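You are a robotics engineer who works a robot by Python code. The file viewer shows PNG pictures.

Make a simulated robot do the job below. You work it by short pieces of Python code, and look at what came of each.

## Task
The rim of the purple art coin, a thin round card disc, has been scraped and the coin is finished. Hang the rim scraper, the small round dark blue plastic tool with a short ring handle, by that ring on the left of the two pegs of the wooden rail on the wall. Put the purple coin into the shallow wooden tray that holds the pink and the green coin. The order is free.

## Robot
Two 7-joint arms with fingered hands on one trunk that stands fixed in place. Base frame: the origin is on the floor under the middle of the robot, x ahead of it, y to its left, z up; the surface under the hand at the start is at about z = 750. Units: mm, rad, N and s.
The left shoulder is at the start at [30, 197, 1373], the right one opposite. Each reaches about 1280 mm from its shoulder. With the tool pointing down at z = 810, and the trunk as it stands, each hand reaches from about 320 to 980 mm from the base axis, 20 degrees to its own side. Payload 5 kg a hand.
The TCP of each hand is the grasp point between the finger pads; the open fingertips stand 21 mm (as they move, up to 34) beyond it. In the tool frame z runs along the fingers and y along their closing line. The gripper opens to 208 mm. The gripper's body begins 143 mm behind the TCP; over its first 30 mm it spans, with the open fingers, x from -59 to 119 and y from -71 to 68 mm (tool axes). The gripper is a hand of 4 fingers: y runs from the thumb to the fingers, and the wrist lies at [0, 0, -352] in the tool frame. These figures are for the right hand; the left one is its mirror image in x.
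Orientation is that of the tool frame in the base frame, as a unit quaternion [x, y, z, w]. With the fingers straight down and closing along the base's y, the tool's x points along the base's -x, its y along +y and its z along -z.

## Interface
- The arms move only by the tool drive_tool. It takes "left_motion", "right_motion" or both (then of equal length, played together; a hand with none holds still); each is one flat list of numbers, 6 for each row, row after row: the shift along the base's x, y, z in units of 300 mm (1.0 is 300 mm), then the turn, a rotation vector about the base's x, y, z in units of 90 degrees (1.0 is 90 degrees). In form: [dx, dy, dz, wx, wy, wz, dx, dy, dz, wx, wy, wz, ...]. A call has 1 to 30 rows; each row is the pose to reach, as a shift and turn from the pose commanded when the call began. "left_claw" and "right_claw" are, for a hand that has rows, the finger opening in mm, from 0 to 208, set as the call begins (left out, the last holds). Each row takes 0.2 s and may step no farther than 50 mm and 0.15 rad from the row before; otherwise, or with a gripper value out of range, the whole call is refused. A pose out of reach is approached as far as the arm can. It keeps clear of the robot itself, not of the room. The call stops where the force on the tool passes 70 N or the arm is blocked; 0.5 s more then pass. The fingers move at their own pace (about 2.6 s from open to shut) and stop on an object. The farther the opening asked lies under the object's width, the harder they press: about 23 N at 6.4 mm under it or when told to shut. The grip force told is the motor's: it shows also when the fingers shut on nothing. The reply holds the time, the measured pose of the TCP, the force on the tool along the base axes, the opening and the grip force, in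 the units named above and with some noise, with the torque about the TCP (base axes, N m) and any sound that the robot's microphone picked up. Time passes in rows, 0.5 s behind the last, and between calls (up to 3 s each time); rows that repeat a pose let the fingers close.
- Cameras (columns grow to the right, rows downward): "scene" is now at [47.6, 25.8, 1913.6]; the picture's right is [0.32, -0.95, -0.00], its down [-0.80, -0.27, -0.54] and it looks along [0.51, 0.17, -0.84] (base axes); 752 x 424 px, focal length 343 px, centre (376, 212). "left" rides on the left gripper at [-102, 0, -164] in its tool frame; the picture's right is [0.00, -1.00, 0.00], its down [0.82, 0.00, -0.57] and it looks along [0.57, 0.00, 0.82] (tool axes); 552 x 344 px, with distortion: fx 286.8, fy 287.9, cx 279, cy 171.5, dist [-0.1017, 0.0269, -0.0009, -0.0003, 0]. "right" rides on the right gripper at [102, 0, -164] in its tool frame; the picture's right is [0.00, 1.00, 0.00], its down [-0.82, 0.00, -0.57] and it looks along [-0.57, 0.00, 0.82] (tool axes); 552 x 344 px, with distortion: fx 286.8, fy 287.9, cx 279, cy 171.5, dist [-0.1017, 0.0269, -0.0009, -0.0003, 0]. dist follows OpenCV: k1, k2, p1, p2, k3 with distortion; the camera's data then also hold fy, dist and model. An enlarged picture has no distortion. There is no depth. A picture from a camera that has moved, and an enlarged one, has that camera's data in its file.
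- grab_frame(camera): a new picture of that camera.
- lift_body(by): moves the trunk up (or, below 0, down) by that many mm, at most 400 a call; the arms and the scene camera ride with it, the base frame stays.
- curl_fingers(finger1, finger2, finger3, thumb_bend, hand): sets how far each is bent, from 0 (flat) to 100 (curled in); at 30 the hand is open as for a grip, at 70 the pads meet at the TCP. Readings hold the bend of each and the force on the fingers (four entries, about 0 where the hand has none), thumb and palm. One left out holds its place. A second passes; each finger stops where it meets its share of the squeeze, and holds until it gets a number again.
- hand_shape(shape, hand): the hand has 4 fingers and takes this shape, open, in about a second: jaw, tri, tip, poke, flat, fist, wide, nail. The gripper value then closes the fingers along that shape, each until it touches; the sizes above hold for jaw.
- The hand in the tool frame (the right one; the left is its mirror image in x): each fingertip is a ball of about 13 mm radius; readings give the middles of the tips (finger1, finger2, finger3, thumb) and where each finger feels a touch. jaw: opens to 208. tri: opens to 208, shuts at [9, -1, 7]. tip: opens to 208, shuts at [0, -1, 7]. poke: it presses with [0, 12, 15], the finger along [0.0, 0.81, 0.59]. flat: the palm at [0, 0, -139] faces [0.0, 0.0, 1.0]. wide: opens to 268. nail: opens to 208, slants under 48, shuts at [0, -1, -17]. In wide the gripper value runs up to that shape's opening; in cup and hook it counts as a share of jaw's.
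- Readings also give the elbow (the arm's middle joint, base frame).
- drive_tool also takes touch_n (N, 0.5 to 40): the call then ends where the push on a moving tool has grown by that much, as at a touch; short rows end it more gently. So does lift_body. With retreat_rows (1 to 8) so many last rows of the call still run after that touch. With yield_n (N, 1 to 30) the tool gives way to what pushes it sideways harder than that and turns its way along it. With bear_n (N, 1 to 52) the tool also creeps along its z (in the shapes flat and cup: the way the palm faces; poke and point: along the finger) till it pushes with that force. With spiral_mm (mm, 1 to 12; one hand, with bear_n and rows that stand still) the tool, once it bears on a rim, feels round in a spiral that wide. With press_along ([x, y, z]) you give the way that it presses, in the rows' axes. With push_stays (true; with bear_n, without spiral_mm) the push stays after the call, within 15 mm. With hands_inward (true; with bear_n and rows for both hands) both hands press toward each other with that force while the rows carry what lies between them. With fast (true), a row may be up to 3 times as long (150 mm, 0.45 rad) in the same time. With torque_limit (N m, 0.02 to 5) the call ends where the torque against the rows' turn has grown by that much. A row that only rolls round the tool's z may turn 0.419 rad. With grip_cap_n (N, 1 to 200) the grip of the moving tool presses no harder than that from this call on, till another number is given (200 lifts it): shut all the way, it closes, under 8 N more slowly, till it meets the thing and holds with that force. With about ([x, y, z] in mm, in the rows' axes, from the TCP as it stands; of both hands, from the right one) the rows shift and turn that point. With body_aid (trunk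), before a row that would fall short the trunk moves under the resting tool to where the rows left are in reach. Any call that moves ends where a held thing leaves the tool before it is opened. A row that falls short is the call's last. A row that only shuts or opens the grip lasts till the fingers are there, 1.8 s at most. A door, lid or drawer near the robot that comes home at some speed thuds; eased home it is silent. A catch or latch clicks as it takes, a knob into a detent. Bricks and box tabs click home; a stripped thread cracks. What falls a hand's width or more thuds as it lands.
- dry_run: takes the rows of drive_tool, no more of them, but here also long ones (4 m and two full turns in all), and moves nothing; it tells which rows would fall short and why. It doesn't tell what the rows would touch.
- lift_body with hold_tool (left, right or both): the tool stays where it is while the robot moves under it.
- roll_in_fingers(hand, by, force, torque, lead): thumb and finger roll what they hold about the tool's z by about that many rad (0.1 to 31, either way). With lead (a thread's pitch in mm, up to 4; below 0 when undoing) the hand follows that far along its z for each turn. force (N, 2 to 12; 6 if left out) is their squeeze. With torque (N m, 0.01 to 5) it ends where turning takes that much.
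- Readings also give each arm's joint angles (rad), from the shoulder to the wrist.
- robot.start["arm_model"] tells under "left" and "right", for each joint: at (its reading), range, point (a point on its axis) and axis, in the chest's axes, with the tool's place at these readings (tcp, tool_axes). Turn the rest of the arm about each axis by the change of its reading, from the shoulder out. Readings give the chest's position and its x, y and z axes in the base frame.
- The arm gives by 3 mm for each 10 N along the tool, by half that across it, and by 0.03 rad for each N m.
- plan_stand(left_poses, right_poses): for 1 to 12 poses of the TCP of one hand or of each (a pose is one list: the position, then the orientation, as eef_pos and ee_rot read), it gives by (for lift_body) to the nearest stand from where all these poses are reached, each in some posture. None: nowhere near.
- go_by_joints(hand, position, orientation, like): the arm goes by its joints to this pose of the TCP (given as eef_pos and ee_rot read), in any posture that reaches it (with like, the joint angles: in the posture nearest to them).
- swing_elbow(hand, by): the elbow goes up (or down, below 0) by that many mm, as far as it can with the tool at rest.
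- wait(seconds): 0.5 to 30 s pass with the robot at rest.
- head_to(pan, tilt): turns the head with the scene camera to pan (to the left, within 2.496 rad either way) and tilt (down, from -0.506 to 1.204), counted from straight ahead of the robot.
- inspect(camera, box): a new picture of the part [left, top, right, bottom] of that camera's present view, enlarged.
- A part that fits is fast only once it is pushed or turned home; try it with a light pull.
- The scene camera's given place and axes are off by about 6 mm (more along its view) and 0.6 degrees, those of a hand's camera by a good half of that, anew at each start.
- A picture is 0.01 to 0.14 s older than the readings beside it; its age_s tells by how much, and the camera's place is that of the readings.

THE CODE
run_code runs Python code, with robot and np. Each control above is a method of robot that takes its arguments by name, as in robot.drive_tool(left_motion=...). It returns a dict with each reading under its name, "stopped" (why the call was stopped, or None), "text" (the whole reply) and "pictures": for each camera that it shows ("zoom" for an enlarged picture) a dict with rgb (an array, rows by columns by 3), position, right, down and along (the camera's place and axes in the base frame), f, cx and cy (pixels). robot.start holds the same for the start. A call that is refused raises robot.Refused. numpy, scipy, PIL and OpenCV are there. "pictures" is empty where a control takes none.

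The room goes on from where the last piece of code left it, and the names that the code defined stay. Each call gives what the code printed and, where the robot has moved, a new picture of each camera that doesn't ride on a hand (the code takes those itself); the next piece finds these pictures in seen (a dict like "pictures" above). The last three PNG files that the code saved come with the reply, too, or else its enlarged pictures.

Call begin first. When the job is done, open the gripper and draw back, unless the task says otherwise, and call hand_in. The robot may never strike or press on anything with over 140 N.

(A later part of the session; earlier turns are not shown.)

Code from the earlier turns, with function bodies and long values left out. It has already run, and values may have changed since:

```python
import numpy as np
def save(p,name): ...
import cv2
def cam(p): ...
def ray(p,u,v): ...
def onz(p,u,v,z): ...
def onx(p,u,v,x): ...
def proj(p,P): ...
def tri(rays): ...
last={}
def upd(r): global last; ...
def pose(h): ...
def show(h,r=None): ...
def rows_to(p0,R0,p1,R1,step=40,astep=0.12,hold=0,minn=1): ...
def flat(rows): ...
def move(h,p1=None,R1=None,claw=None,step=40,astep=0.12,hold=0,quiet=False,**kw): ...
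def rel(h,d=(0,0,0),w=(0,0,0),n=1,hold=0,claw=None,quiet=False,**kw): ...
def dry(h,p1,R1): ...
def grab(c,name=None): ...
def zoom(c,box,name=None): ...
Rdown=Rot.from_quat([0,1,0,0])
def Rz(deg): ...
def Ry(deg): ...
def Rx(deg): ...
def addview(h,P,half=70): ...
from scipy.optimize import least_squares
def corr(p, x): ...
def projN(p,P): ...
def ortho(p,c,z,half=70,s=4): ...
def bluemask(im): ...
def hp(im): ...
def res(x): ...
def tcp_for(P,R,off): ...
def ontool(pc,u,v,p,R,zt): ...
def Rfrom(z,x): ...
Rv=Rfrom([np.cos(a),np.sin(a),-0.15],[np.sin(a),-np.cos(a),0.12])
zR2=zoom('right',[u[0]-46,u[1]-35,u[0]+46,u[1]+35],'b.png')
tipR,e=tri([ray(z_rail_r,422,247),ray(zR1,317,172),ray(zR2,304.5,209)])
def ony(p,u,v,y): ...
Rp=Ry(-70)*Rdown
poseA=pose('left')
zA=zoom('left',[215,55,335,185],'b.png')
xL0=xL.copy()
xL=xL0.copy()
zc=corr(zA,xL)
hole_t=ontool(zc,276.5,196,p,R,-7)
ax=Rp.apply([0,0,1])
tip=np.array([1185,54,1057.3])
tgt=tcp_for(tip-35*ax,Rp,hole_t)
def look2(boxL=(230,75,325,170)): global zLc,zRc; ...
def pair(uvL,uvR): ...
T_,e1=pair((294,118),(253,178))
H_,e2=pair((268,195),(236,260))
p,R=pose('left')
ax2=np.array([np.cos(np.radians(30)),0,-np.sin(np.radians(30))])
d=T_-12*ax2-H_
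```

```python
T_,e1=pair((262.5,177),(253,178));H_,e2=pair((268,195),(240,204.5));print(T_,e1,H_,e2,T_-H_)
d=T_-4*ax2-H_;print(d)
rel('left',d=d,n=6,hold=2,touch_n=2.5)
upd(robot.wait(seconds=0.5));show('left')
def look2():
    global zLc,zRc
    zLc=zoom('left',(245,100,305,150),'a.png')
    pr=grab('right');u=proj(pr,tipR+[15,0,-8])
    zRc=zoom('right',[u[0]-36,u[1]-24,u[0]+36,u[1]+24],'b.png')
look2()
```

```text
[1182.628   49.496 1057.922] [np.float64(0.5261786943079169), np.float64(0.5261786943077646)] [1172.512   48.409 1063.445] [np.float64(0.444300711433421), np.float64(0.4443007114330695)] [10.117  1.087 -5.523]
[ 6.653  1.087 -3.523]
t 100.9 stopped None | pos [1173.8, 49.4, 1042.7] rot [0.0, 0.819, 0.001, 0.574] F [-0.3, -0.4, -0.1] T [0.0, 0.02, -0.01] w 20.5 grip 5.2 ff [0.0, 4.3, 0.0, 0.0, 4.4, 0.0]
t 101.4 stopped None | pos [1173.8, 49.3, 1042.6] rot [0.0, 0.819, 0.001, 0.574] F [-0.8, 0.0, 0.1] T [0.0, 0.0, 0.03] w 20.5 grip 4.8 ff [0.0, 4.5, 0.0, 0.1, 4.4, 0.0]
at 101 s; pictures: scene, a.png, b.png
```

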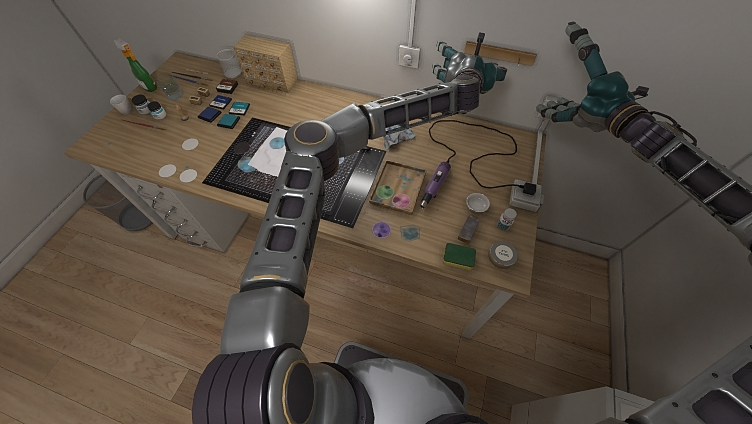

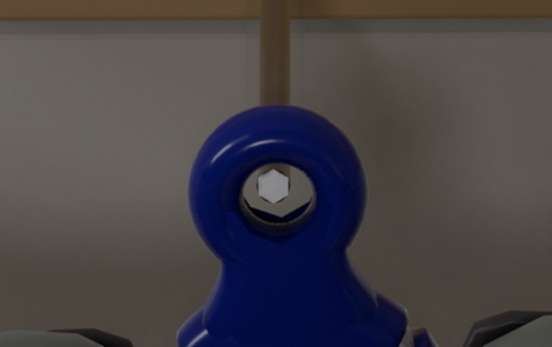

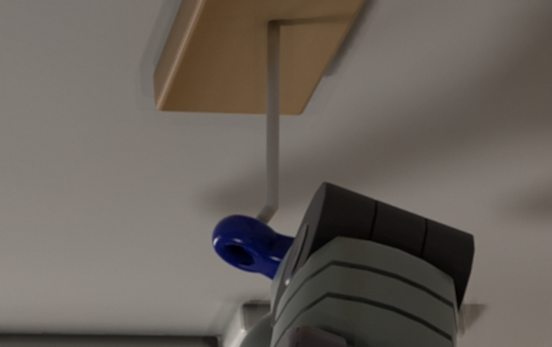

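```python
rel('left',d=(7,0.4,-4.8),n=7,hold=2,touch_n=2.5)
upd(robot.wait(seconds=0.5));show('left')
look2()
```

```text
t 103.4 stopped None | pos [1181.1, 51.1, 1037.1] rot [0.001, 0.819, 0.0, 0.574] F [0.7, -0.6, -0.1] T [0.04, 0.03, 0.03] w 20.4 grip 4.7 ff [0.0, 4.2, 0.0, 0.0, 4.2, 0.0]
t 103.9 stopped None | pos [1181.1, 51.2, 1037.0] rot [0.0, 0.819, 0.001, 0.574] F [0.3, -0.2, -0.2] T [0.01, 0.0, 0.03] w 20.4 grip 4.8 ff [0.1, 4.2, 0.0, 0.0, 4.2, 0.1]
at 104 s; pictures: scene, a.png, b.png
```

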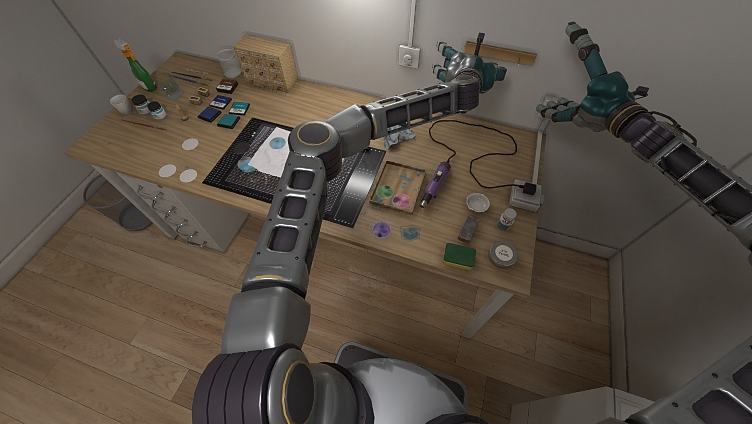

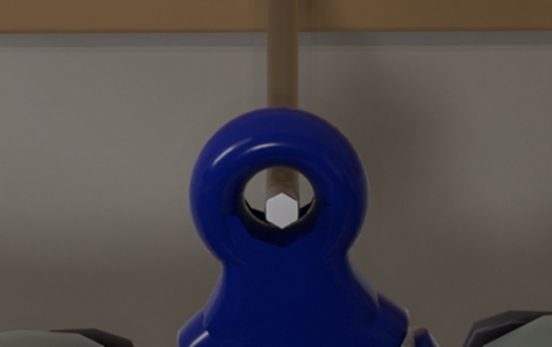

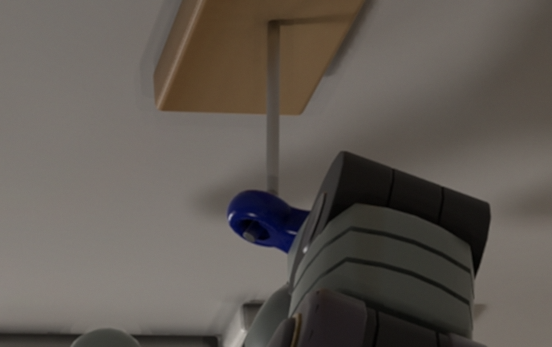

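```python
rows=[np.r_[np.array(d)/300,0,0,0] for d in [(1.3,-.1,-.9),(2.6,-.2,-1.7),(4,-.3,-2.3),(6,-.3,-2.6),(8,-.3,-2.8),(10,-.3,-3.0),(10,-.3,-3.0)]]
r=upd(robot.drive_tool(left_motion=flat(rows),touch_n=2.5));show('left')
upd(robot.wait(seconds=0.5));show('left')
look2()
```

```text
t 105.8 stopped None | pos [1190.4, 50.4, 1033.8] rot [0.0, 0.819, 0.001, 0.574] F [0.2, -0.8, -0.2] T [-0.02, 0.03, -0.03] w 20.4 grip 5.6 ff [0.0, 4.2, 0.1, 0.1, 4.4, 0.0]
t 106.3 stopped None | pos [1190.3, 50.2, 1033.7] rot [0.0, 0.819, 0.001, 0.574] F [-0.2, -0.8, 0.0] T [0.0, 0.01, -0.03] w 20.4 grip 5.3 ff [0.0, 4.3, 0.1, 0.0, 4.4, 0.0]
at 106 s; pictures: scene, a.png, b.png
```

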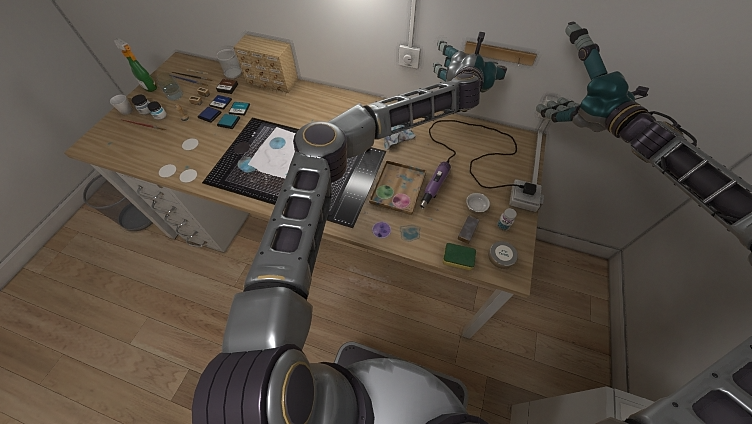

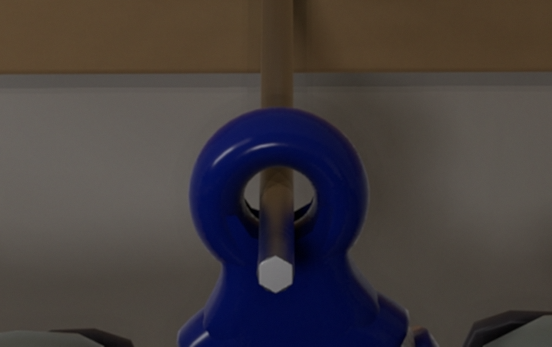

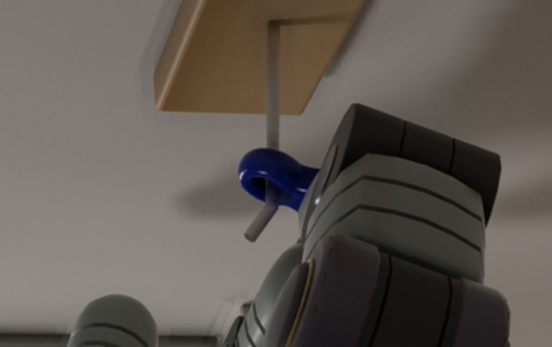

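```python
rel('left',d=(13,0,-1.5),n=7,hold=1,touch_n=2.5)
p,R=pose('left')
ab=R.apply([-21,-1.5,-4])
rel('left',d=(0,0,-0.3),w=(0,-np.radians(16),0),n=10,hold=2,about=[float(v) for v in ab],touch_n=2.5)
upd(robot.wait(seconds=0.5));show('left')
look2()
```

```text
t 108.2 stopped None | pos [1205.3, 51.3, 1032.5] rot [0.0, 0.819, 0.001, 0.574] F [-0.2, 0.3, 0.7] T [0.02, 0.02, 0.01] w 20.4 grip 5.2 ff [0.0, 4.6, 0.1, 0.0, 4.6, 0.0]
t 110.8 stopped None | pos [1210.4, 51.0, 1031.5] rot [-0.001, 0.733, -0.001, 0.68] F [0.5, 0.3, 0.1] T [0.02, 0.05, 0.02] w 20.4 grip 5.1 ff [0.1, 4.5, 0.1, 0.0, 4.5, 0.0]
t 111.3 stopped None | pos [1210.5, 51.0, 1031.4] rot [-0.001, 0.733, -0.001, 0.68] F [0.1, -0.1, -0.1] T [0.02, 0.01, 0.0] w 20.4 grip 4.5 ff [0.0, 4.5, 0.0, 0.1, 4.6, 0.0]
at 111 s; pictures: scene, a.png, b.png
```

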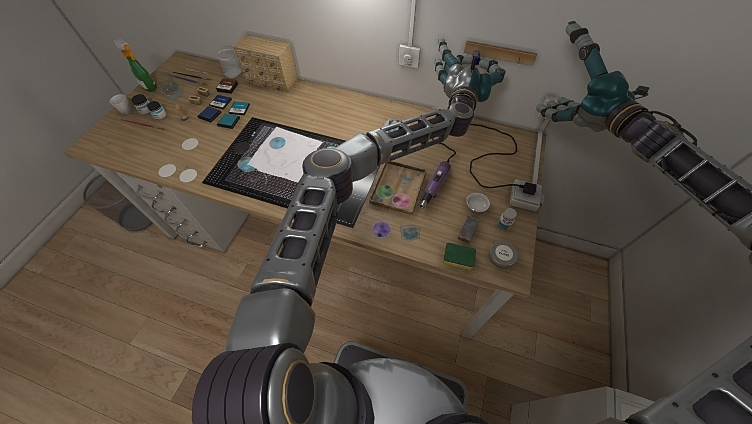

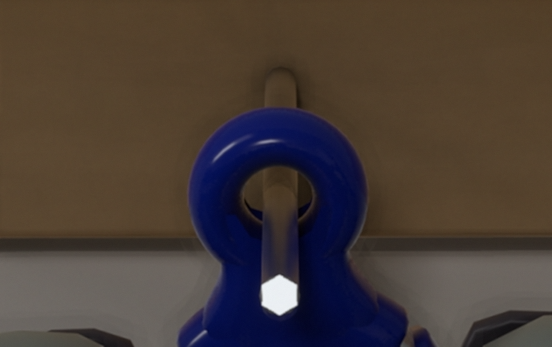

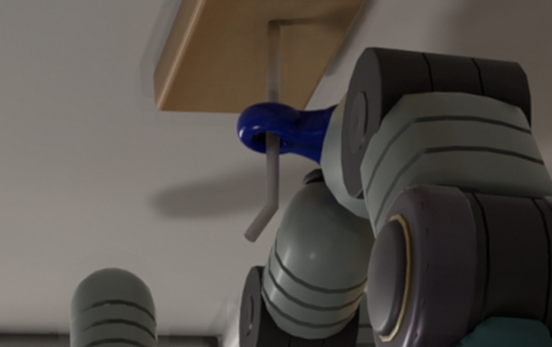

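```python
rel('left',d=(0,0,-1.8),n=3,hold=1,touch_n=2)
rel('left',hold=4,claw=34)
rel('left',hold=4,claw=45)
print(last['left_fingertips'])
upd(robot.wait(seconds=1))
zoom('left',[215,95,335,195],'a.png')
pr=grab('right');u=proj(pr,tipR+[15,0,-8])
zoom('right',[u[0]-46,u[1]-34,u[0]+46,u[1]+34],'b.png')
```

```text
t 112.2 stopped None | pos [1209.5, 50.2, 1030.8] rot [0.0, 0.733, -0.002, 0.68] F [-0.3, 0.6, 2.8] T [0.0, 0.02, 0.02] w 20.4 grip 5.6 ff [0.0, 4.6, 0.0, 0.1, 4.4, 0.1]
t 114.5 stopped None | pos [1209.4, 49.9, 1030.3] rot [-0.002, 0.734, -0.001, 0.68] F [-0.3, -0.1, 0.1] T [-0.04, -0.02, 0.0] w 34.0 grip 0.0 ff [0.0, 0.0, 0.1, 0.0, 0.0, 0.0]
t 116.3 stopped None | pos [1209.4, 49.9, 1030.3] rot [-0.002, 0.734, -0.001, 0.68] F [-0.8, 1.3, 0.7] T [-0.02, 0.02, 0.0] w 44.3 grip 0.0 ff [0.0, 0.0, 0.0, 0.0, 0.0, 0.0]
[[-37.3, 163.1, -18.1], [-0.3, 34.5, -14.6], [37.2, 163.0, -20.0], [-0.5, -38.5, -17.8]]
at 117 s; pictures: scene, a.png, b.png
```

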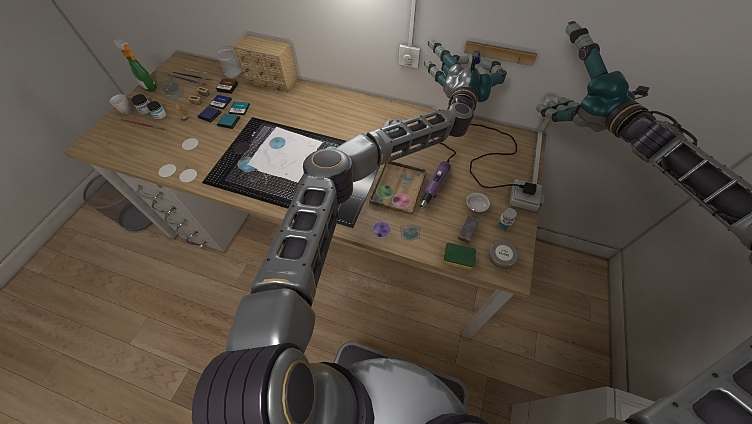

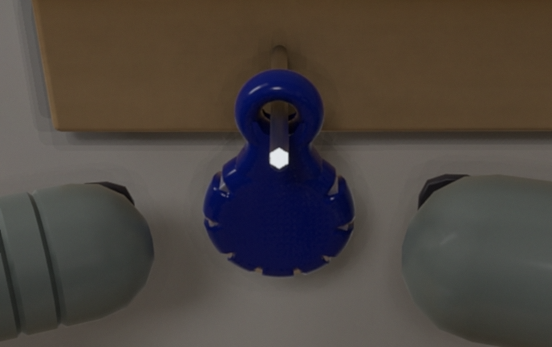

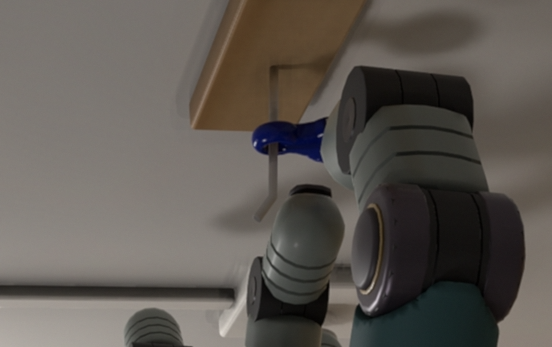

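```python
rel('left',d=(-60,0,-3),n=6)
rel('left',d=(-140,0,20),n=6,hold=1)
upd(robot.wait(seconds=1))
grab('left','a.png')
pr=grab('right');u=proj(pr,tipR+[25,0,-15])
zoom('right',[u[0]-46,u[1]-34,u[0]+46,u[1]+34],'b.png')
```

```text
t 119.0 stopped None | pos [1150.0, 50.1, 1027.8] rot [0.0, 0.733, -0.002, 0.68] F [-0.3, -0.7, 0.7] T [0.02, -0.02, 0.04] w 44.3 grip 0.1 ff [0.0, 0.0, 0.0, 0.0, 0.0, 0.0]
t 120.8 stopped None | pos [1009.2, 51.2, 1047.9] rot [0.0, 0.733, -0.002, 0.68] F [0.3, -1.1, 0.2] T [0.03, 0.05, 0.0] w 44.3 grip 0.2 ff [0.1, 0.1, 0.0, 0.0, 0.0, 0.0]
at 122 s; pictures: scene, a.png, b.png
```

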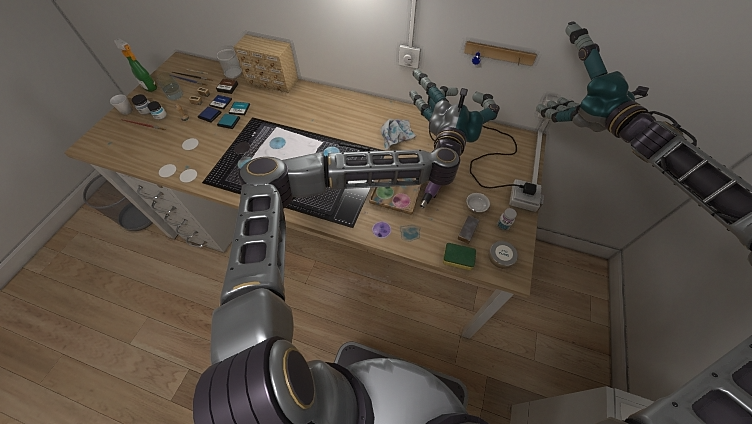

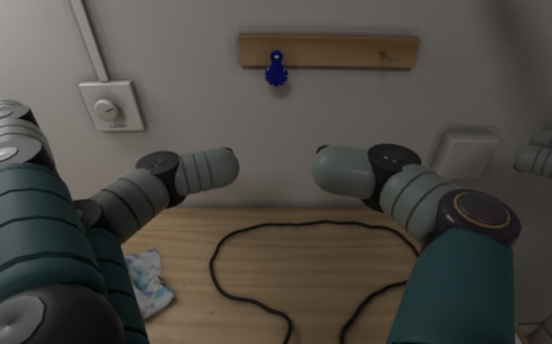

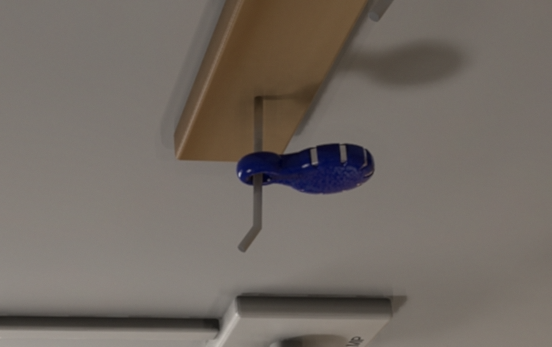

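```python
move('right',[920,-300,1135],Rv,step=30)
move('left',[850,150,1080],Ry(-50)*Rdown,step=25,astep=0.1)
r=upd(robot.lift_body(by=150,hold_tool='both'));print(last['chest position'])
move('left',[600,200,930],Rdown,step=25,astep=0.1,hold=2)
print(last['left_joint angles'],last['left_elbow'])
upd(robot.wait(seconds=0.5))
pC1=grab('left','a.png')
u=proj(corr(pC1,xL),[598,191,750]);print(u)
zC1=zoom('left',[u[0]-80,u[1]-50,u[0]+80,u[1]+70],'b.png')
```

```text
t 124.3 stopped None | pos [916.2, -296.1, 1136.1] rot [0.693, -0.308, 0.335, -0.558] F [0.0, 1.2, 0.2] T [0.0, 0.0, -0.11] w 207.8 grip 0.0 ff [0.0, 0.1, 0.1, 0.1, 0.0, 0.1]
t 126.4 stopped None | pos [850.2, 148.7, 1080.7] rot [0.0, 0.905, -0.001, 0.426] F [0.2, -0.6, -0.6] T [0.0, -0.03, 0.0] w 44.3 grip 0.0 ff [0.1, 0.0, 0.0, 0.0, 0.0, 0.1]
[5.5, -2.3, 1377.6]
t 132.6 stopped None | pos [599.3, 201.4, 930.0] rot [0.0, 1.0, -0.001, -0.004] F [0.3, 0.3, 0.2] T [-0.04, -0.02, -0.01] w 44.3 grip 0.0 ff [0.0, 0.0, 0.0, 0.1, 0.0, 0.0]
[0.951, 1.388, 1.237, 1.988, 1.426, -1.492, -0.531] [335.0, 560.8, 1325.2]
[282.893  77.025]
at 133 s; pictures: scene, a.png, b.png
```

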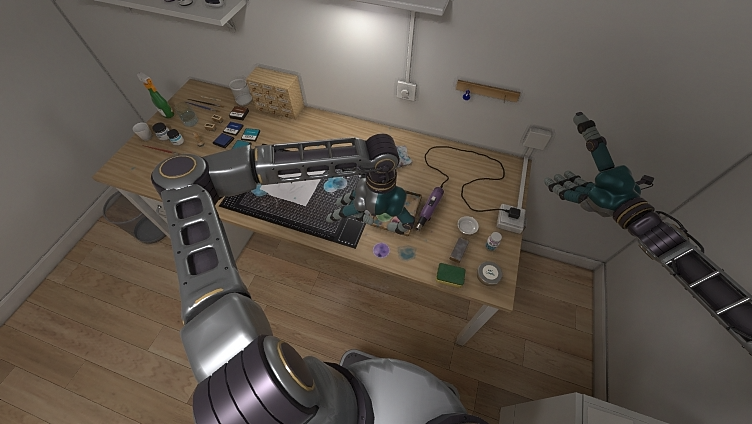

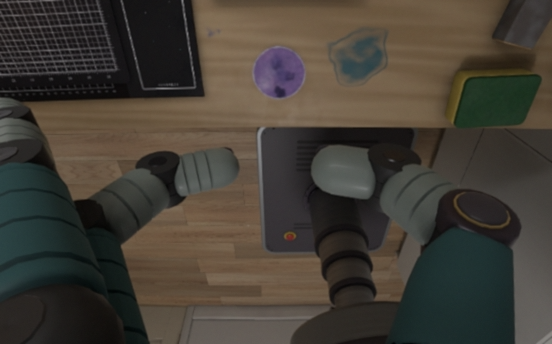

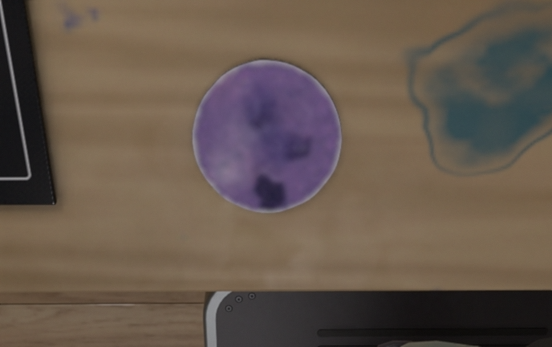

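```python
c1=corr(zC1,xL)
for uv in [(267,136),(193,136),(341,136),(267,59),(267,213),(267,291),(500,291),(55,204)]: print(uv,onz(c1,*uv,750))
move('left',[800,200,930],Rdown,step=25,hold=2)
upd(robot.wait(seconds=0.5))
pC2=grab('left','a.png')
u=proj(corr(pC2,xL),[598,191,750]);print(u)
zC2=zoom('left',[u[0]-45,u[1]-25,u[0]+45,u[1]+40],'b.png')
zT1=zoom('left',[170,0,390,150],'c.png')
```

```text
(267, 136) [603.667 195.728 750.   ]
(193, 136) [603.787 227.273 750.   ]
(341, 136) [603.546 164.135 750.   ]
(267, 59) [634.246 195.683 750.   ]
(267, 213) [569.586 195.778 750.   ]
(267, 291) [530.841 195.834 750.   ]
(500, 291) [530.216  83.976 750.   ]
(55, 204) [574.201 290.536 750.   ]
t 135.7 stopped None | pos [800.5, 200.3, 929.8] rot [0.001, 1.0, 0.001, -0.001] F [0.3, -0.4, -0.9] T [0.02, -0.02, 0.0] w 44.3 grip 0.1 ff [0.0, 0.0, 0.0, 0.1, 0.0, 0.1]
[282.232 204.523]
at 136 s; pictures: scene, a.png, b.png, c.png
```

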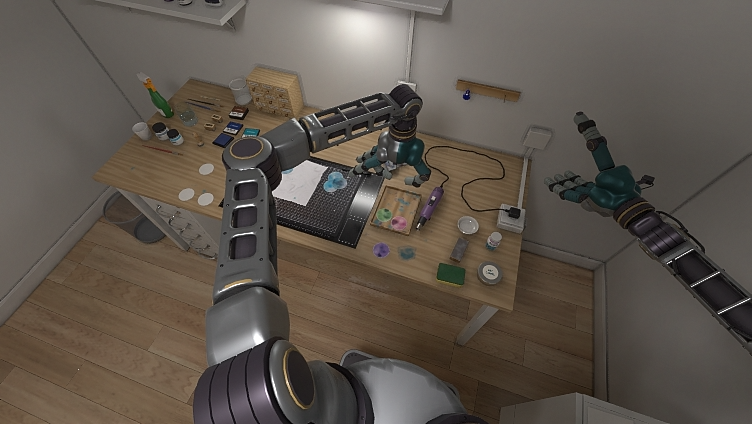

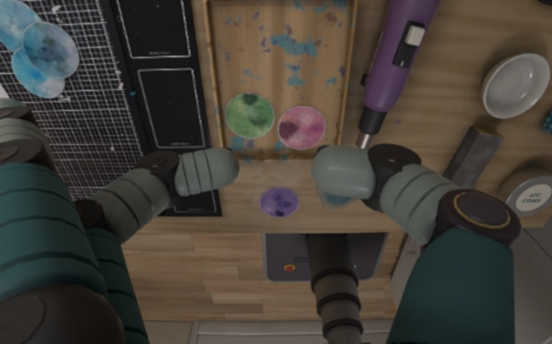

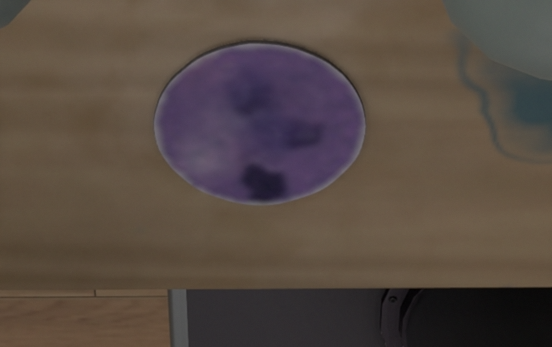

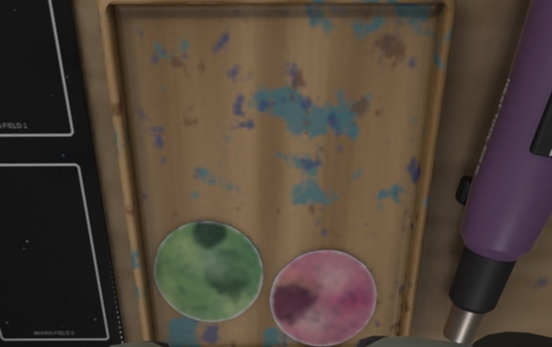

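```python
c2=corr(zC2,xL);t1=corr(zT1,xL)
print('coin',tri([ray(c1,267,136),ray(c2,260,121)]))
print('dark spot',tri([ray(c1,269,190),ray(c2,264,181)]))
print('spot2',tri([ray(c1,297,147),ray(c2,303,134)]))
for z_ in [748,750,752,754]: print(z_,onz(c1,267,291,z_),onz(c2,260,289,z_))
for uv in [(108,5),(447,3),(148,340),(408,320)]: print('rim',onz(t1,*uv,768))
for uv in [(209,270),(209,221),(323,298),(323,250)]: print('coins',onz(t1,*uv,758))
def Rpinch(az,pitch=0):
    a=np.radians(az)
    R=Rfrom([np.cos(a),np.sin(a),0],[-np.sin(a),np.cos(a),0])
    return R*Rx(pitch)
print(Rpinch(-30).as_matrix(),Rpinch(-30,10).as_matrix())
for az in [-15,-30,-45]:
    print(az,dry('left',[505,200,753],Rpinch(az)))
```

```text
coin (array([603.755, 195.92 , 750.304]), [np.float64(0.1892990661244584), np.float64(0.1892990661245063)])
dark spot (array([580.797, 194.922, 751.806]), [np.float64(0.02828372679948363), np.float64(0.028283726799513808)])
spot2 (array([599.361, 183.026, 751.295]), [np.float64(0.134278255571655), np.float64(0.13427825557163076)])
748 [529.857 195.819 748.   ] [529.194 196.309 748.   ]
750 [530.841 195.834 750.   ] [531.327 196.315 750.   ]
752 [531.825 195.849 752.   ] [533.459 196.32  752.   ]
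754 [532.808 195.865 754.   ] [535.592 196.326 754.   ]
rim [885.538 269.125 768.   ]
rim [885.81  117.929 768.   ]
rim [714.175 271.162 768.   ]
rim [726.747 116.477 768.   ]
coins [754.582 232.877 758.   ]
coins [783.468 231.118 758.   ]
coins [736.428 166.312 758.   ]
coins [766.358 167.566 758.   ]
[[ 0.5    0.     0.866]
 [ 0.866  0.    -0.5  ]
 [ 0.     1.     0.   ]] [[ 0.5    0.15   0.853]
 [ 0.866 -0.087 -0.492]
 [ 0.     0.985 -0.174]]
-15 every row is in reach
left fingertips at the last pose, as now bent (base frame): [[480.0, 169.0, 914.0], [491.0, 204.0, 788.0], [496.0, 241.0, 917.0], [488.0, 204.0, 715.0]]
-30 every row is in reach
left fingertips at the last pose, as now bent (base frame): [[472.0, 177.0, 914.0], [493.0, 207.0, 788.0], [507.0, 242.0, 917.0], [490.0, 209.0, 715.0]]
-45 every row is in reach
left fingertips at the last pose, as now bent (base frame): [[468.0, 186.0, 914.0], [495.0, 210.0, 788.0], [518.0, 240.0, 917.0], [493.0, 212.0, 715.0]]
at 136 s; pictures: scene
```

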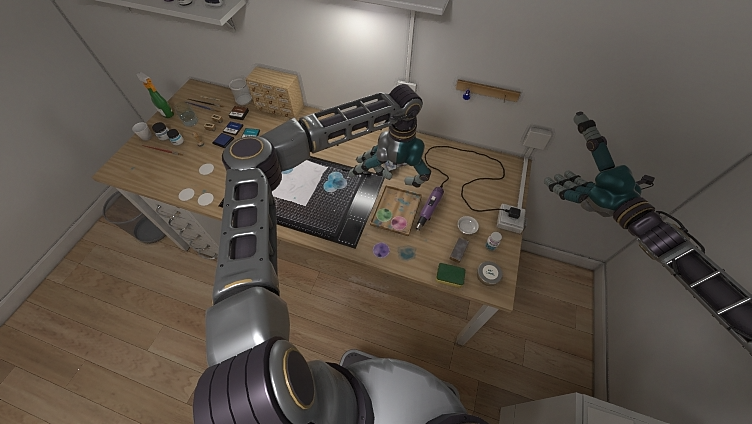

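```python
upd(robot.hand_shape(shape='tip',hand='left'))
Rsl=Rdown*Rx(-1)
move('left',[611.7,197.2,810],Rsl,claw=8,step=20,hold=2)
move('left',[611.7,197.2,785],Rsl,step=10,hold=2)
p,R=pose('left');print([p+R.apply(t) for t in last['left_fingertips']])
zoom('left',[185,80,365,220],'a.png')
r=rel('left',d=(0,0,-18),n=9,touch_n=2.5)
p,R=pose('left');print([p+R.apply(t) for t in last['left_fingertips']])
zoom('left',[185,80,365,220],'b.png')
zoom('scene',[345,215,415,275],'c.png')
```

```text
t 140.6 stopped None | pos [613.8, 196.6, 810.8] rot [0.002, 1.0, 0.009, 0.005] F [-0.3, -0.5, -0.5] T [-0.01, -0.04, 0.01] w 14.7 grip 0.1 ff [0.1, 0.0, 0.0, 0.1, 0.0, 0.1]
t 142.2 stopped None | pos [611.3, 197.4, 785.5] rot [-0.003, 1.0, 0.008, -0.002] F [-0.5, -0.2, 0.8] T [-0.01, 0.0, 0.01] w 8.0 grip 0.1 ff [0.0, 0.0, 0.0, 0.0, 0.1, 0.0]
[array([647.6  , 361.971, 808.587]), array([611.167, 214.132, 777.367]), array([574.307, 357.698, 804.515]), array([610.994, 177.598, 779.084])]
t 144.0 stopped stopped in row 7 (left hand): the force on the tool changed by as much as was asked; the commanded pose now lies on the row's line, as far along as the tool got | pos [609.2, 197.7, 776.6] rot [-0.003, 1.0, 0.008, -0.002] F [-0.5, 0.0, 0.8] T [0.01, 0.02, 0.0] w 7.3 grip 0.0 ff [0.0, 0.1, 0.0, 0.1, 0.1, 0.0]
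[array([645.5  , 362.271, 799.687]), array([609.067, 214.432, 768.467]), array([572.207, 357.998, 795.615]), array([608.894, 177.898, 770.184])]
at 144 s; pictures: scene, a.png, b.png, c.png
```

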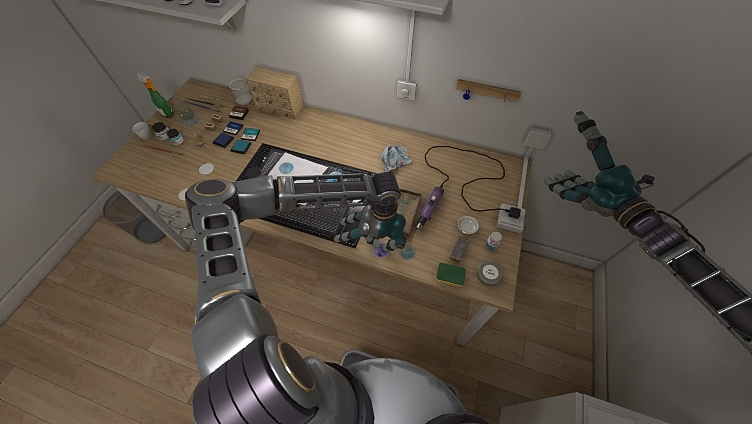

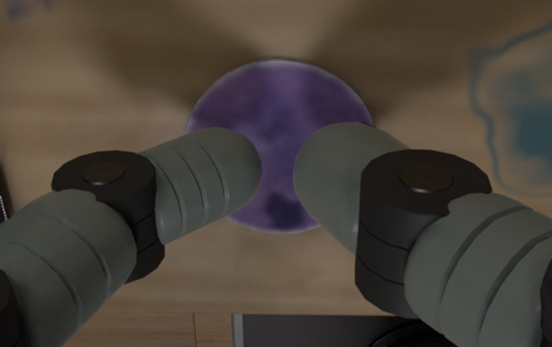

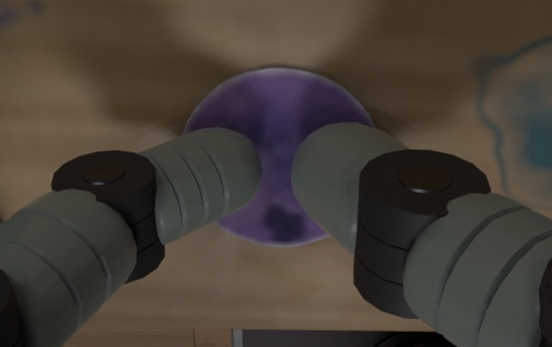

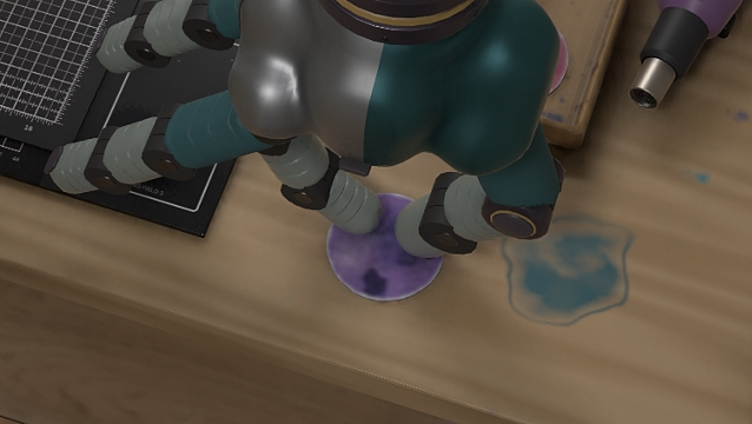

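```python
r=rel('left',hold=5,bear_n=3,push_stays=True)
print(last['left_fingertips'])
pa=zoom('left',[185,80,365,220],'a.png')
r=rel('left',d=(-25,0,0),n=8,hold=2,bear_n=3,push_stays=True)
print(last['left_fingertips'])
pb=zoom('left',[185,80,365,220],'b.png')
zoom('scene',[345,215,415,275],'c.png')
```

```text
t 145.8 stopped None | pos [610.3, 198.5, 776.5] rot [-0.003, 1.0, 0.007, -0.002] F [0.3, 0.5, 4.6] T [-0.08, 0.01, 0.0] w 7.4 grip 0.0 ff [0.0, 0.0, 0.0, 0.0, 3.1, 0.0]
[[-37.2, 164.7, -20.6], [0.0, 16.6, 8.4], [36.1, 160.8, -16.3], [-0.2, -18.5, 5.1]]
t 148.0 stopped None | pos [585.3, 199.4, 777.2] rot [-0.003, 1.0, 0.007, -0.001] F [0.6, -0.1, 1.9] T [-0.06, -0.02, 0.01] w 7.1 grip 0.1 ff [0.0, 0.0, 0.0, 0.0, 2.0, 0.0]
[[-37.2, 164.7, -20.6], [0.0, 16.6, 8.4], [36.1, 160.8, -16.3], [0.2, -19.0, 6.5]]
at 148 s; pictures: scene, a.png, b.png, c.png
```

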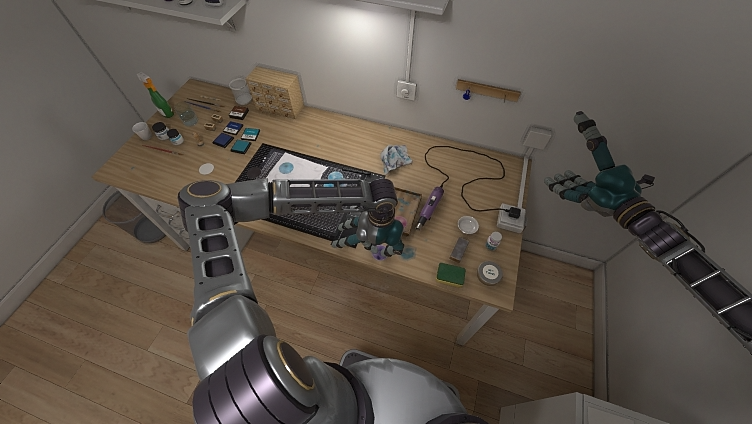

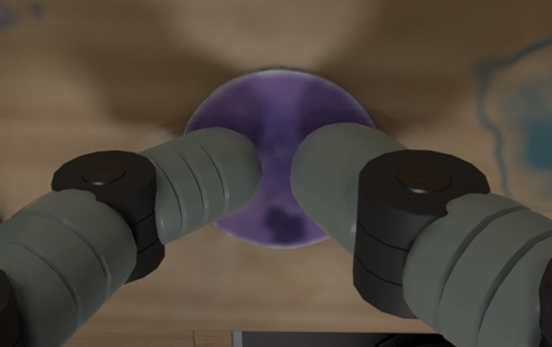

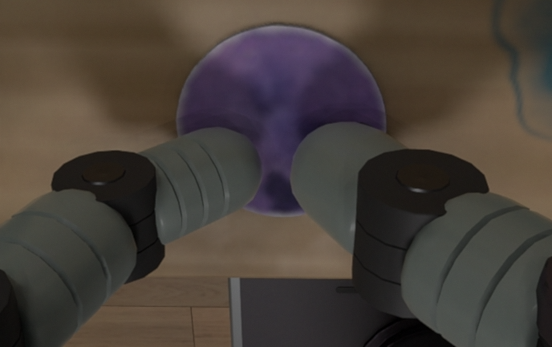

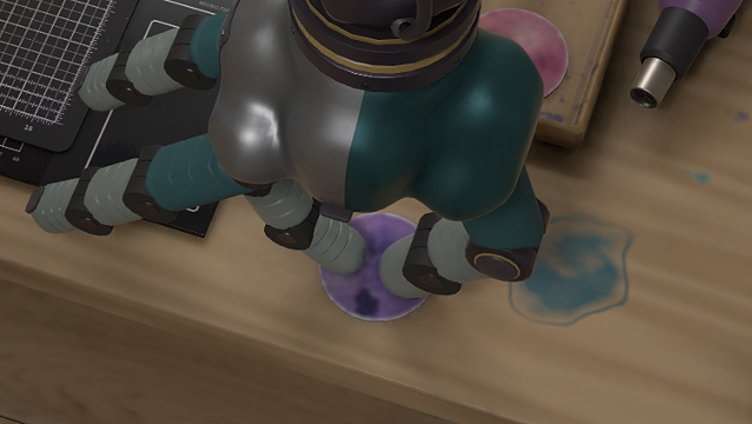

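```python
rel('left',d=(0,0,80),n=6)
R2=Rz(-90)*Rdown*Rx(4)
print(R2.as_matrix())
print(dry('left',[490,196,830],R2)); 
move('left',[500,196,850],R2,claw=190,step=20,astep=0.1,hold=2)
upd(robot.wait(seconds=0.5))
print(last['left_joint angles'],last['left_elbow'],last['left_fingertips'])
p,R=pose('left');print([p+R.apply(t) for t in last['left_fingertips']])
pC3=grab('left','a.png')
zoom('scene',[335,205,425,295],'c.png')
```

```text
t 149.8 stopped None | pos [584.9, 198.0, 854.3] rot [-0.003, 1.0, 0.008, -0.002] F [0.2, -0.1, 0.0] T [-0.01, 0.01, 0.01] w 7.0 grip 0.0 ff [0.1, 0.0, 0.1, 0.0, 0.1, 0.0]
[[-0.     0.998 -0.07 ]
 [ 1.     0.    -0.   ]
 [ 0.    -0.07  -0.998]]
every row is in reach
left fingertips at the last pose, as now bent (base frame): [[655.0, 159.0, 839.0], [507.0, 196.0, 820.0], [652.0, 233.0, 836.0], [471.0, 196.0, 826.0]]
t 153.8 stopped None | pos [500.6, 196.3, 851.4] rot [0.707, 0.706, -0.025, -0.025] F [-0.2, 0.6, -0.4] T [0.02, -0.04, -0.01] w 190.6 grip 0.0 ff [0.0, 0.1, 0.0, 0.0, 0.0, 0.0]
[0.965, 1.319, 0.998, 2.138, 1.393, -1.3, -1.967] [326.3, 573.1, 1346.2] [[-37.2, 164.7, -20.6], [-0.1, 107.6, 8.6], [36.1, 160.8, -16.3], [-0.9, -110.4, 6.1]]
[array([666.191, 158.866, 860.209]), array([607.223, 196.048, 835.116]), array([662.101, 232.172, 856.192]), array([389.944, 195.556, 853.019])]
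at 154 s; pictures: scene, a.png, c.png
```

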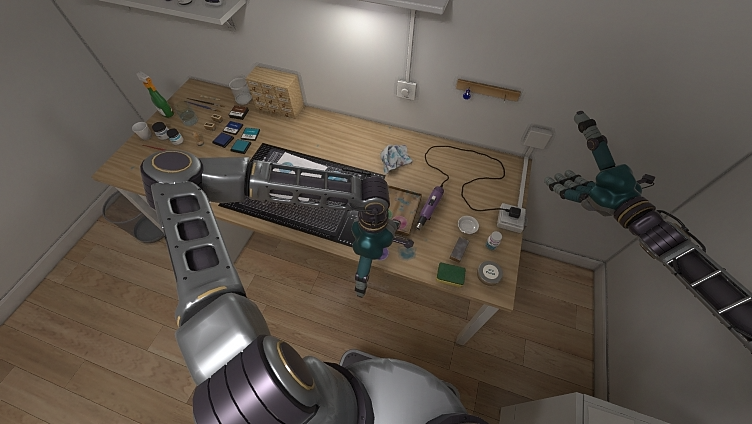

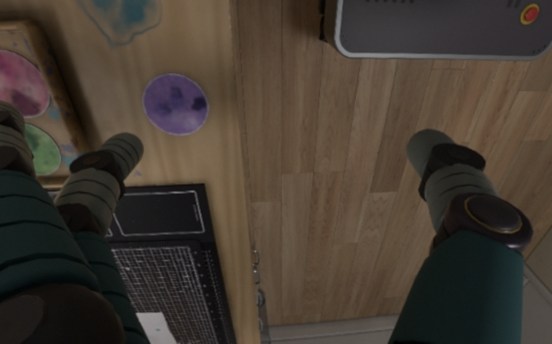

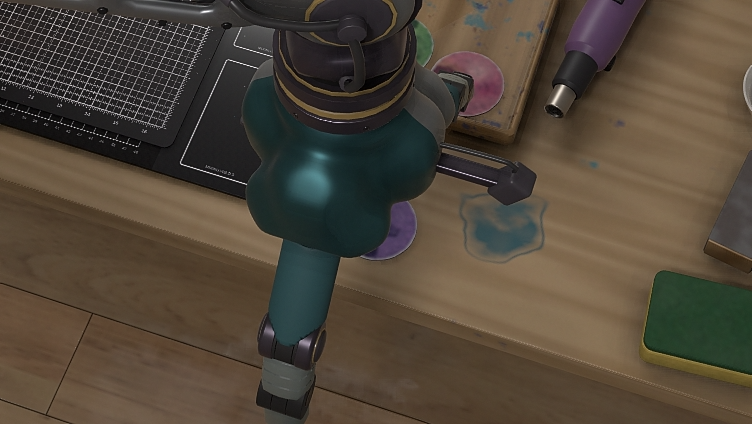

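```python
def coinfit(pz,z=751.5,h='left'):
    im=np.asarray(pz['rgb']).astype(int)
    m=((im[...,2]>im[...,1]+6)&(im[...,0]>im[...,1]-2)).astype(np.uint8)
    m=cv2.morphologyEx(m,cv2.MORPH_OPEN,np.ones((3,3),np.uint8))
    m=cv2.morphologyEx(m,cv2.MORPH_CLOSE,np.ones((5,5),np.uint8))
    cs_,_=cv2.findContours(m,cv2.RETR_EXTERNAL,cv2.CHAIN_APPROX_NONE)
    c=max(cs_,key=cv2.contourArea)[:,0,:]
    pc=corr(pz,xL) if h=='left' else pz
    P=np.array([onz(pc,u,v,z)[:2] for u,v in c[::2]])
    best=None;rng=np.random.default_rng(0)
    for _ in range(500):
        a,b,cc=P[rng.choice(len(P),3,replace=False)]
        A=2*np.array([b-a,cc-a])
        if abs(np.linalg.det(A))<50:continue
        ctr=np.linalg.solve(A,[b@b-a@a,cc@cc-a@a]);r_=np.linalg.norm(a-ctr)
        if not 29<r_<34:continue
        inl=abs(np.linalg.norm(P-ctr,axis=1)-r_)<0.5
        if best is None or inl.sum()>best.sum():best=inl
    Q=P[best];s_=least_squares(lambda x:np.linalg.norm(Q-x[:2],axis=1)-x[2],np.r_[Q.mean(0),31])
    return s_.x,best.mean()
zC3=zoom('left',[100,50,280,165],'a.png')
cf=coinfit(zC3);print(cf)
print(onz(corr(pC3,xL),241,105,750),onz(corr(pC3,xL),246,200,750))
f2=np.array(last['left_fingertips'][1])
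tgt=tcp_for([cf[0][0]+6,cf[0][1],780],R2,f2);print(tgt)
move('left',tgt,R2,step=15,hold=2)
r=rel('left',d=(0,0,-22),n=11,touch_n=2.5)
p,R=pose('left');print([p+R.apply(t) for t in last['left_fingertips']])
pa=zoom('left',[60,90,240,210],'b.png');print(coinfit(pa))
```

```text
(array([591.12 , 195.644,  31.303]), np.float64(0.9925093632958801))
[527.746 198.173 750.   ] [531.042 318.959 750.   ]
[490.382 195.744 796.085]
t 156.3 stopped None | pos [490.1, 194.0, 795.9] rot [0.707, 0.706, -0.025, -0.025] F [0.3, -0.5, -0.3] T [0.0, -0.07, 0.0] w 190.6 grip 0.0 ff [0.0, 0.0, 0.1, 0.0, 0.0, 0.1]
t 158.6 stopped stopped in row 9 (left hand): the force on the tool changed by as much as was asked; the commanded pose now lies on the row's line, as far along as the tool got | pos [490.1, 194.5, 780.3] rot [0.707, 0.707, -0.023, -0.022] F [0.1, 0.6, 1.4] T [0.02, -0.07, 0.02] w 190.6 grip 0.1 ff [0.1, 0.7, 0.0, 0.1, 0.0, 0.0]
[array([655.778, 157.322, 790.438]), array([596.935, 194.383, 764.876]), array([651.609, 230.616, 786.292]), array([379.536, 193.596, 781.233])]
(array([592.247, 197.314,  31.211]), np.float64(0.6613333333333333))
at 159 s; pictures: scene, a.png, b.png
```

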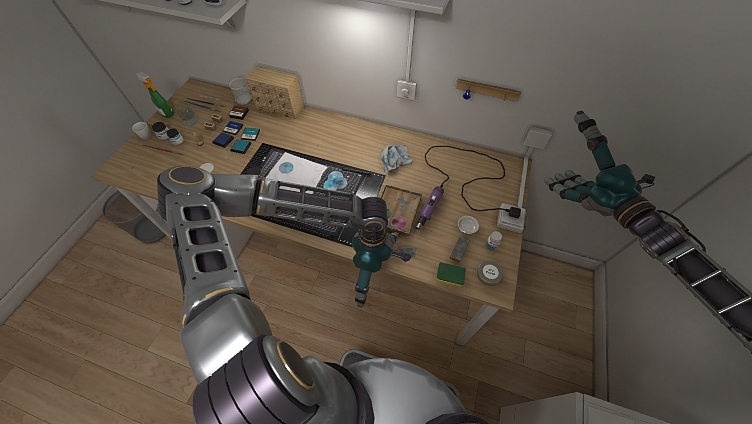

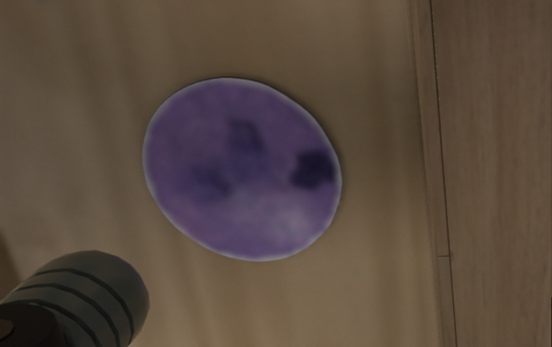

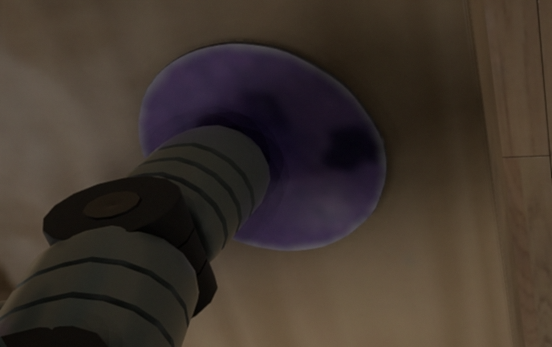

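```python
r=rel('left',hold=4,bear_n=3,push_stays=True)
r=rel('left',d=(-30,0,0),n=10,hold=2,bear_n=3,push_stays=True)
p,R=pose('left');print([p+R.apply(t) for t in last['left_fingertips']])
pb=zoom('left',[60,90,240,210],'b.png');print(coinfit(pb))
zoom('scene',[345,225,415,275],'c.png')
```

```text
t 159.8 stopped None | pos [490.6, 195.4, 779.2] rot [0.707, 0.706, -0.022, -0.021] F [-1.0, -0.4, 2.5] T [0.02, -0.32, 0.0] w 189.6 grip 0.1 ff [0.0, 2.3, 0.0, 0.0, 0.1, 0.1]
t 162.4 stopped None | pos [460.2, 195.4, 779.4] rot [0.708, 0.706, -0.02, -0.02] F [-0.8, -0.8, 3.9] T [0.04, -0.45, -0.01] w 189.7 grip 0.0 ff [0.1, 3.5, 0.0, 0.1, 0.0, 0.0]
[array([625.695, 157.733, 790.659]), array([567.141, 194.997, 764.731]), array([621.766, 231.044, 786.581]), array([349.63 , 194.813, 779.551])]
(array([590.828, 195.943,  31.403]), np.float64(0.5977443609022557))
at 162 s; pictures: scene, b.png, c.png
```

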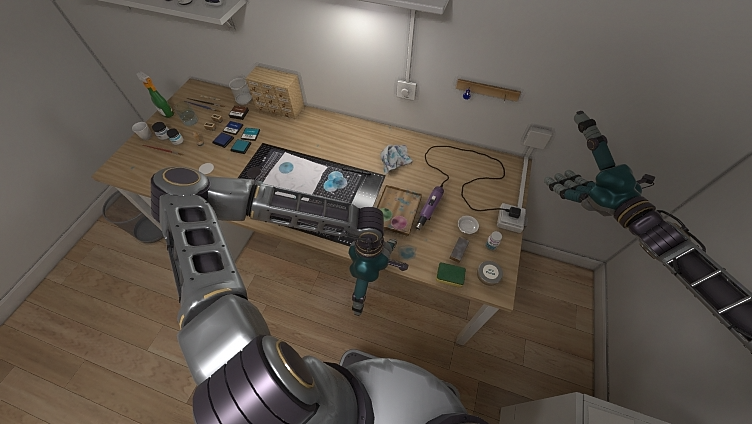

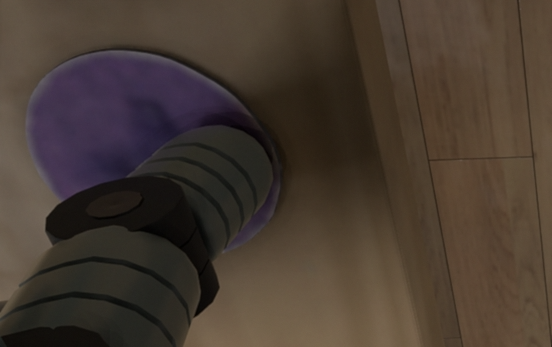

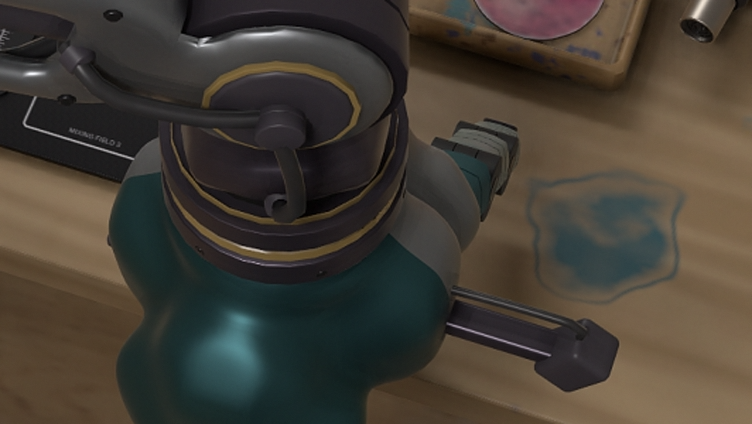

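```python
print(r['text'])
r=upd(robot.wait(seconds=2));print(r['text'])
```

```text
time_s: 162.4
left_eef_pos: [460.2, 195.4, 779.4]
left_ee_rot: [0.708, 0.706, -0.02, -0.02]
left_contact_force: [-0.8, -0.8, 3.9]
left_mean force: [0.39, -0.03, 3.28]
left_still pressing with: 3
left_ft_torque: [0.04, -0.45, -0.01]
left_width: 189.7
left_finger_force: 0.0
left_shape: tip
left_bend: [0.0, 34.0, 1.0, 34.0]
left_finger forces: [0.1, 3.5, 0.0, 0.1, 0.0, 0.0]
left_fingertips: [[-37.2, 164.7, -20.6], [-0.1, 107.6, 8.6], [36.1, 160.8, -16.3], [-0.9, -110.4, 6.1]]
left_touch: [-, [1.8, 116.0, 21.5], -, -]
left_joint angles: [0.993, 1.391, 0.862, 2.164, 1.222, -1.234, -1.895]
left_elbow: [318.1, 577.0, 1300.3]
right_eef_pos: [914.9, -295.6, 1136.7]
right_ee_rot: [0.693, -0.308, 0.335, -0.558]
right_contact_force: [0.0, -0.3, 0.4]
right_mean force: [0.21, 0.27, 0.14]
right_ft_torque: [-0.01, 0.01, 0.01]
right_width: 207.8
right_finger_force: 0.0
right_shape: jaw
right_bend: [30.0, 30.0, 30.0, 30.0]
right_finger forces: [0.0, 0.0, 0.1, 0.0, 0.0, 0.1]
right_fingertips: [[35.9, 116.9, 7.8], [-0.3, 117.1, 7.3], [-37.4, 117.0, 8.3], [0.3, -118.8, 7.0]]
right_joint angles: [1.216, 1.306, 1.133, 1.637, -2.501, -0.239, -2.464]
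right_elbow: [228.8, -633.4, 1336.6]
left joints allow a turn about the tool's z of: [1.222, -5.236]
trunk travel left (down, up): [-230.0, 260.0]
chest position: [5.0, -0.7, 1375.8]
chest axes: [[1.0, 0.0, -0.0035], [0.0, 1.0, 0.0008], [0.0035, -0.0008, 1.0]]
head pan, tilt: [0.328, 1.0]
time_s: 164.4
left_eef_pos: [460.7, 195.8, 779.1]
left_ee_rot: [0.708, 0.705, -0.022, -0.02]
left_contact_force: [-1.2, -0.6, 2.8]
left_mean force: [-0.26, -0.25, 3.57]
left_still pressing with: 3
left_ft_torque: [-0.03, -0.28, -0.08]
left_width: 187.7
left_finger_force: 0.1
left_shape: tip
left_bend: [0.0, 34.0, 1.0, 34.0]
left_finger forces: [0.0, 2.3, 0.1, 0.0, 0.0, 0.0]
left_fingertips: [[-37.2, 164.7, -20.6], [-0.1, 107.6, 8.6], [36.1, 160.8, -16.3], [-0.9, -110.4, 6.1]]
left_touch: [-, [2.7, 115.6, 20.4], -, -]
left_joint angles: [0.991, 1.391, 0.862, 2.159, 1.227, -1.232, -1.901]
left_elbow: [320.3, 575.1, 1303.6]
right_eef_pos: [915.0, -295.6, 1136.6]
right_ee_rot: [0.693, -0.308, 0.335, -0.558]
right_contact_force: [-0.1, 0.1, 0.2]
right_mean force: [0.12, -0.1, -0.12]
right_ft_torque: [0.03, -0.01, 0.01]
right_width: 207.8
right_finger_force: 0.1
right_shape: jaw
right_bend: [30.0, 30.0, 30.0, 30.0]
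right_finger forces: [0.0, 0.0, 0.0, 0.1, 0.0, 0.0]
right_fingertips: [[35.9, 116.9, 7.8], [-0.3, 117.1, 7.3], [-37.4, 117.0, 8.3], [0.3, -118.8, 7.0]]
right_joint angles: [1.216, 1.306, 1.133, 1.637, -2.501, -0.239, -2.464]
right_elbow: [228.8, -633.4, 1336.6]
trunk travel left (down, up): [-230.0, 260.0]
chest position: [5.1, -0.7, 1375.8]
chest axes: [[1.0, 0.0, -0.0035], [0.0, 1.0, 0.0007], [0.0035, -0.0007, 1.0]]
head pan, tilt: [0.328, 1.0]
at 164 s; pictures: scene
```

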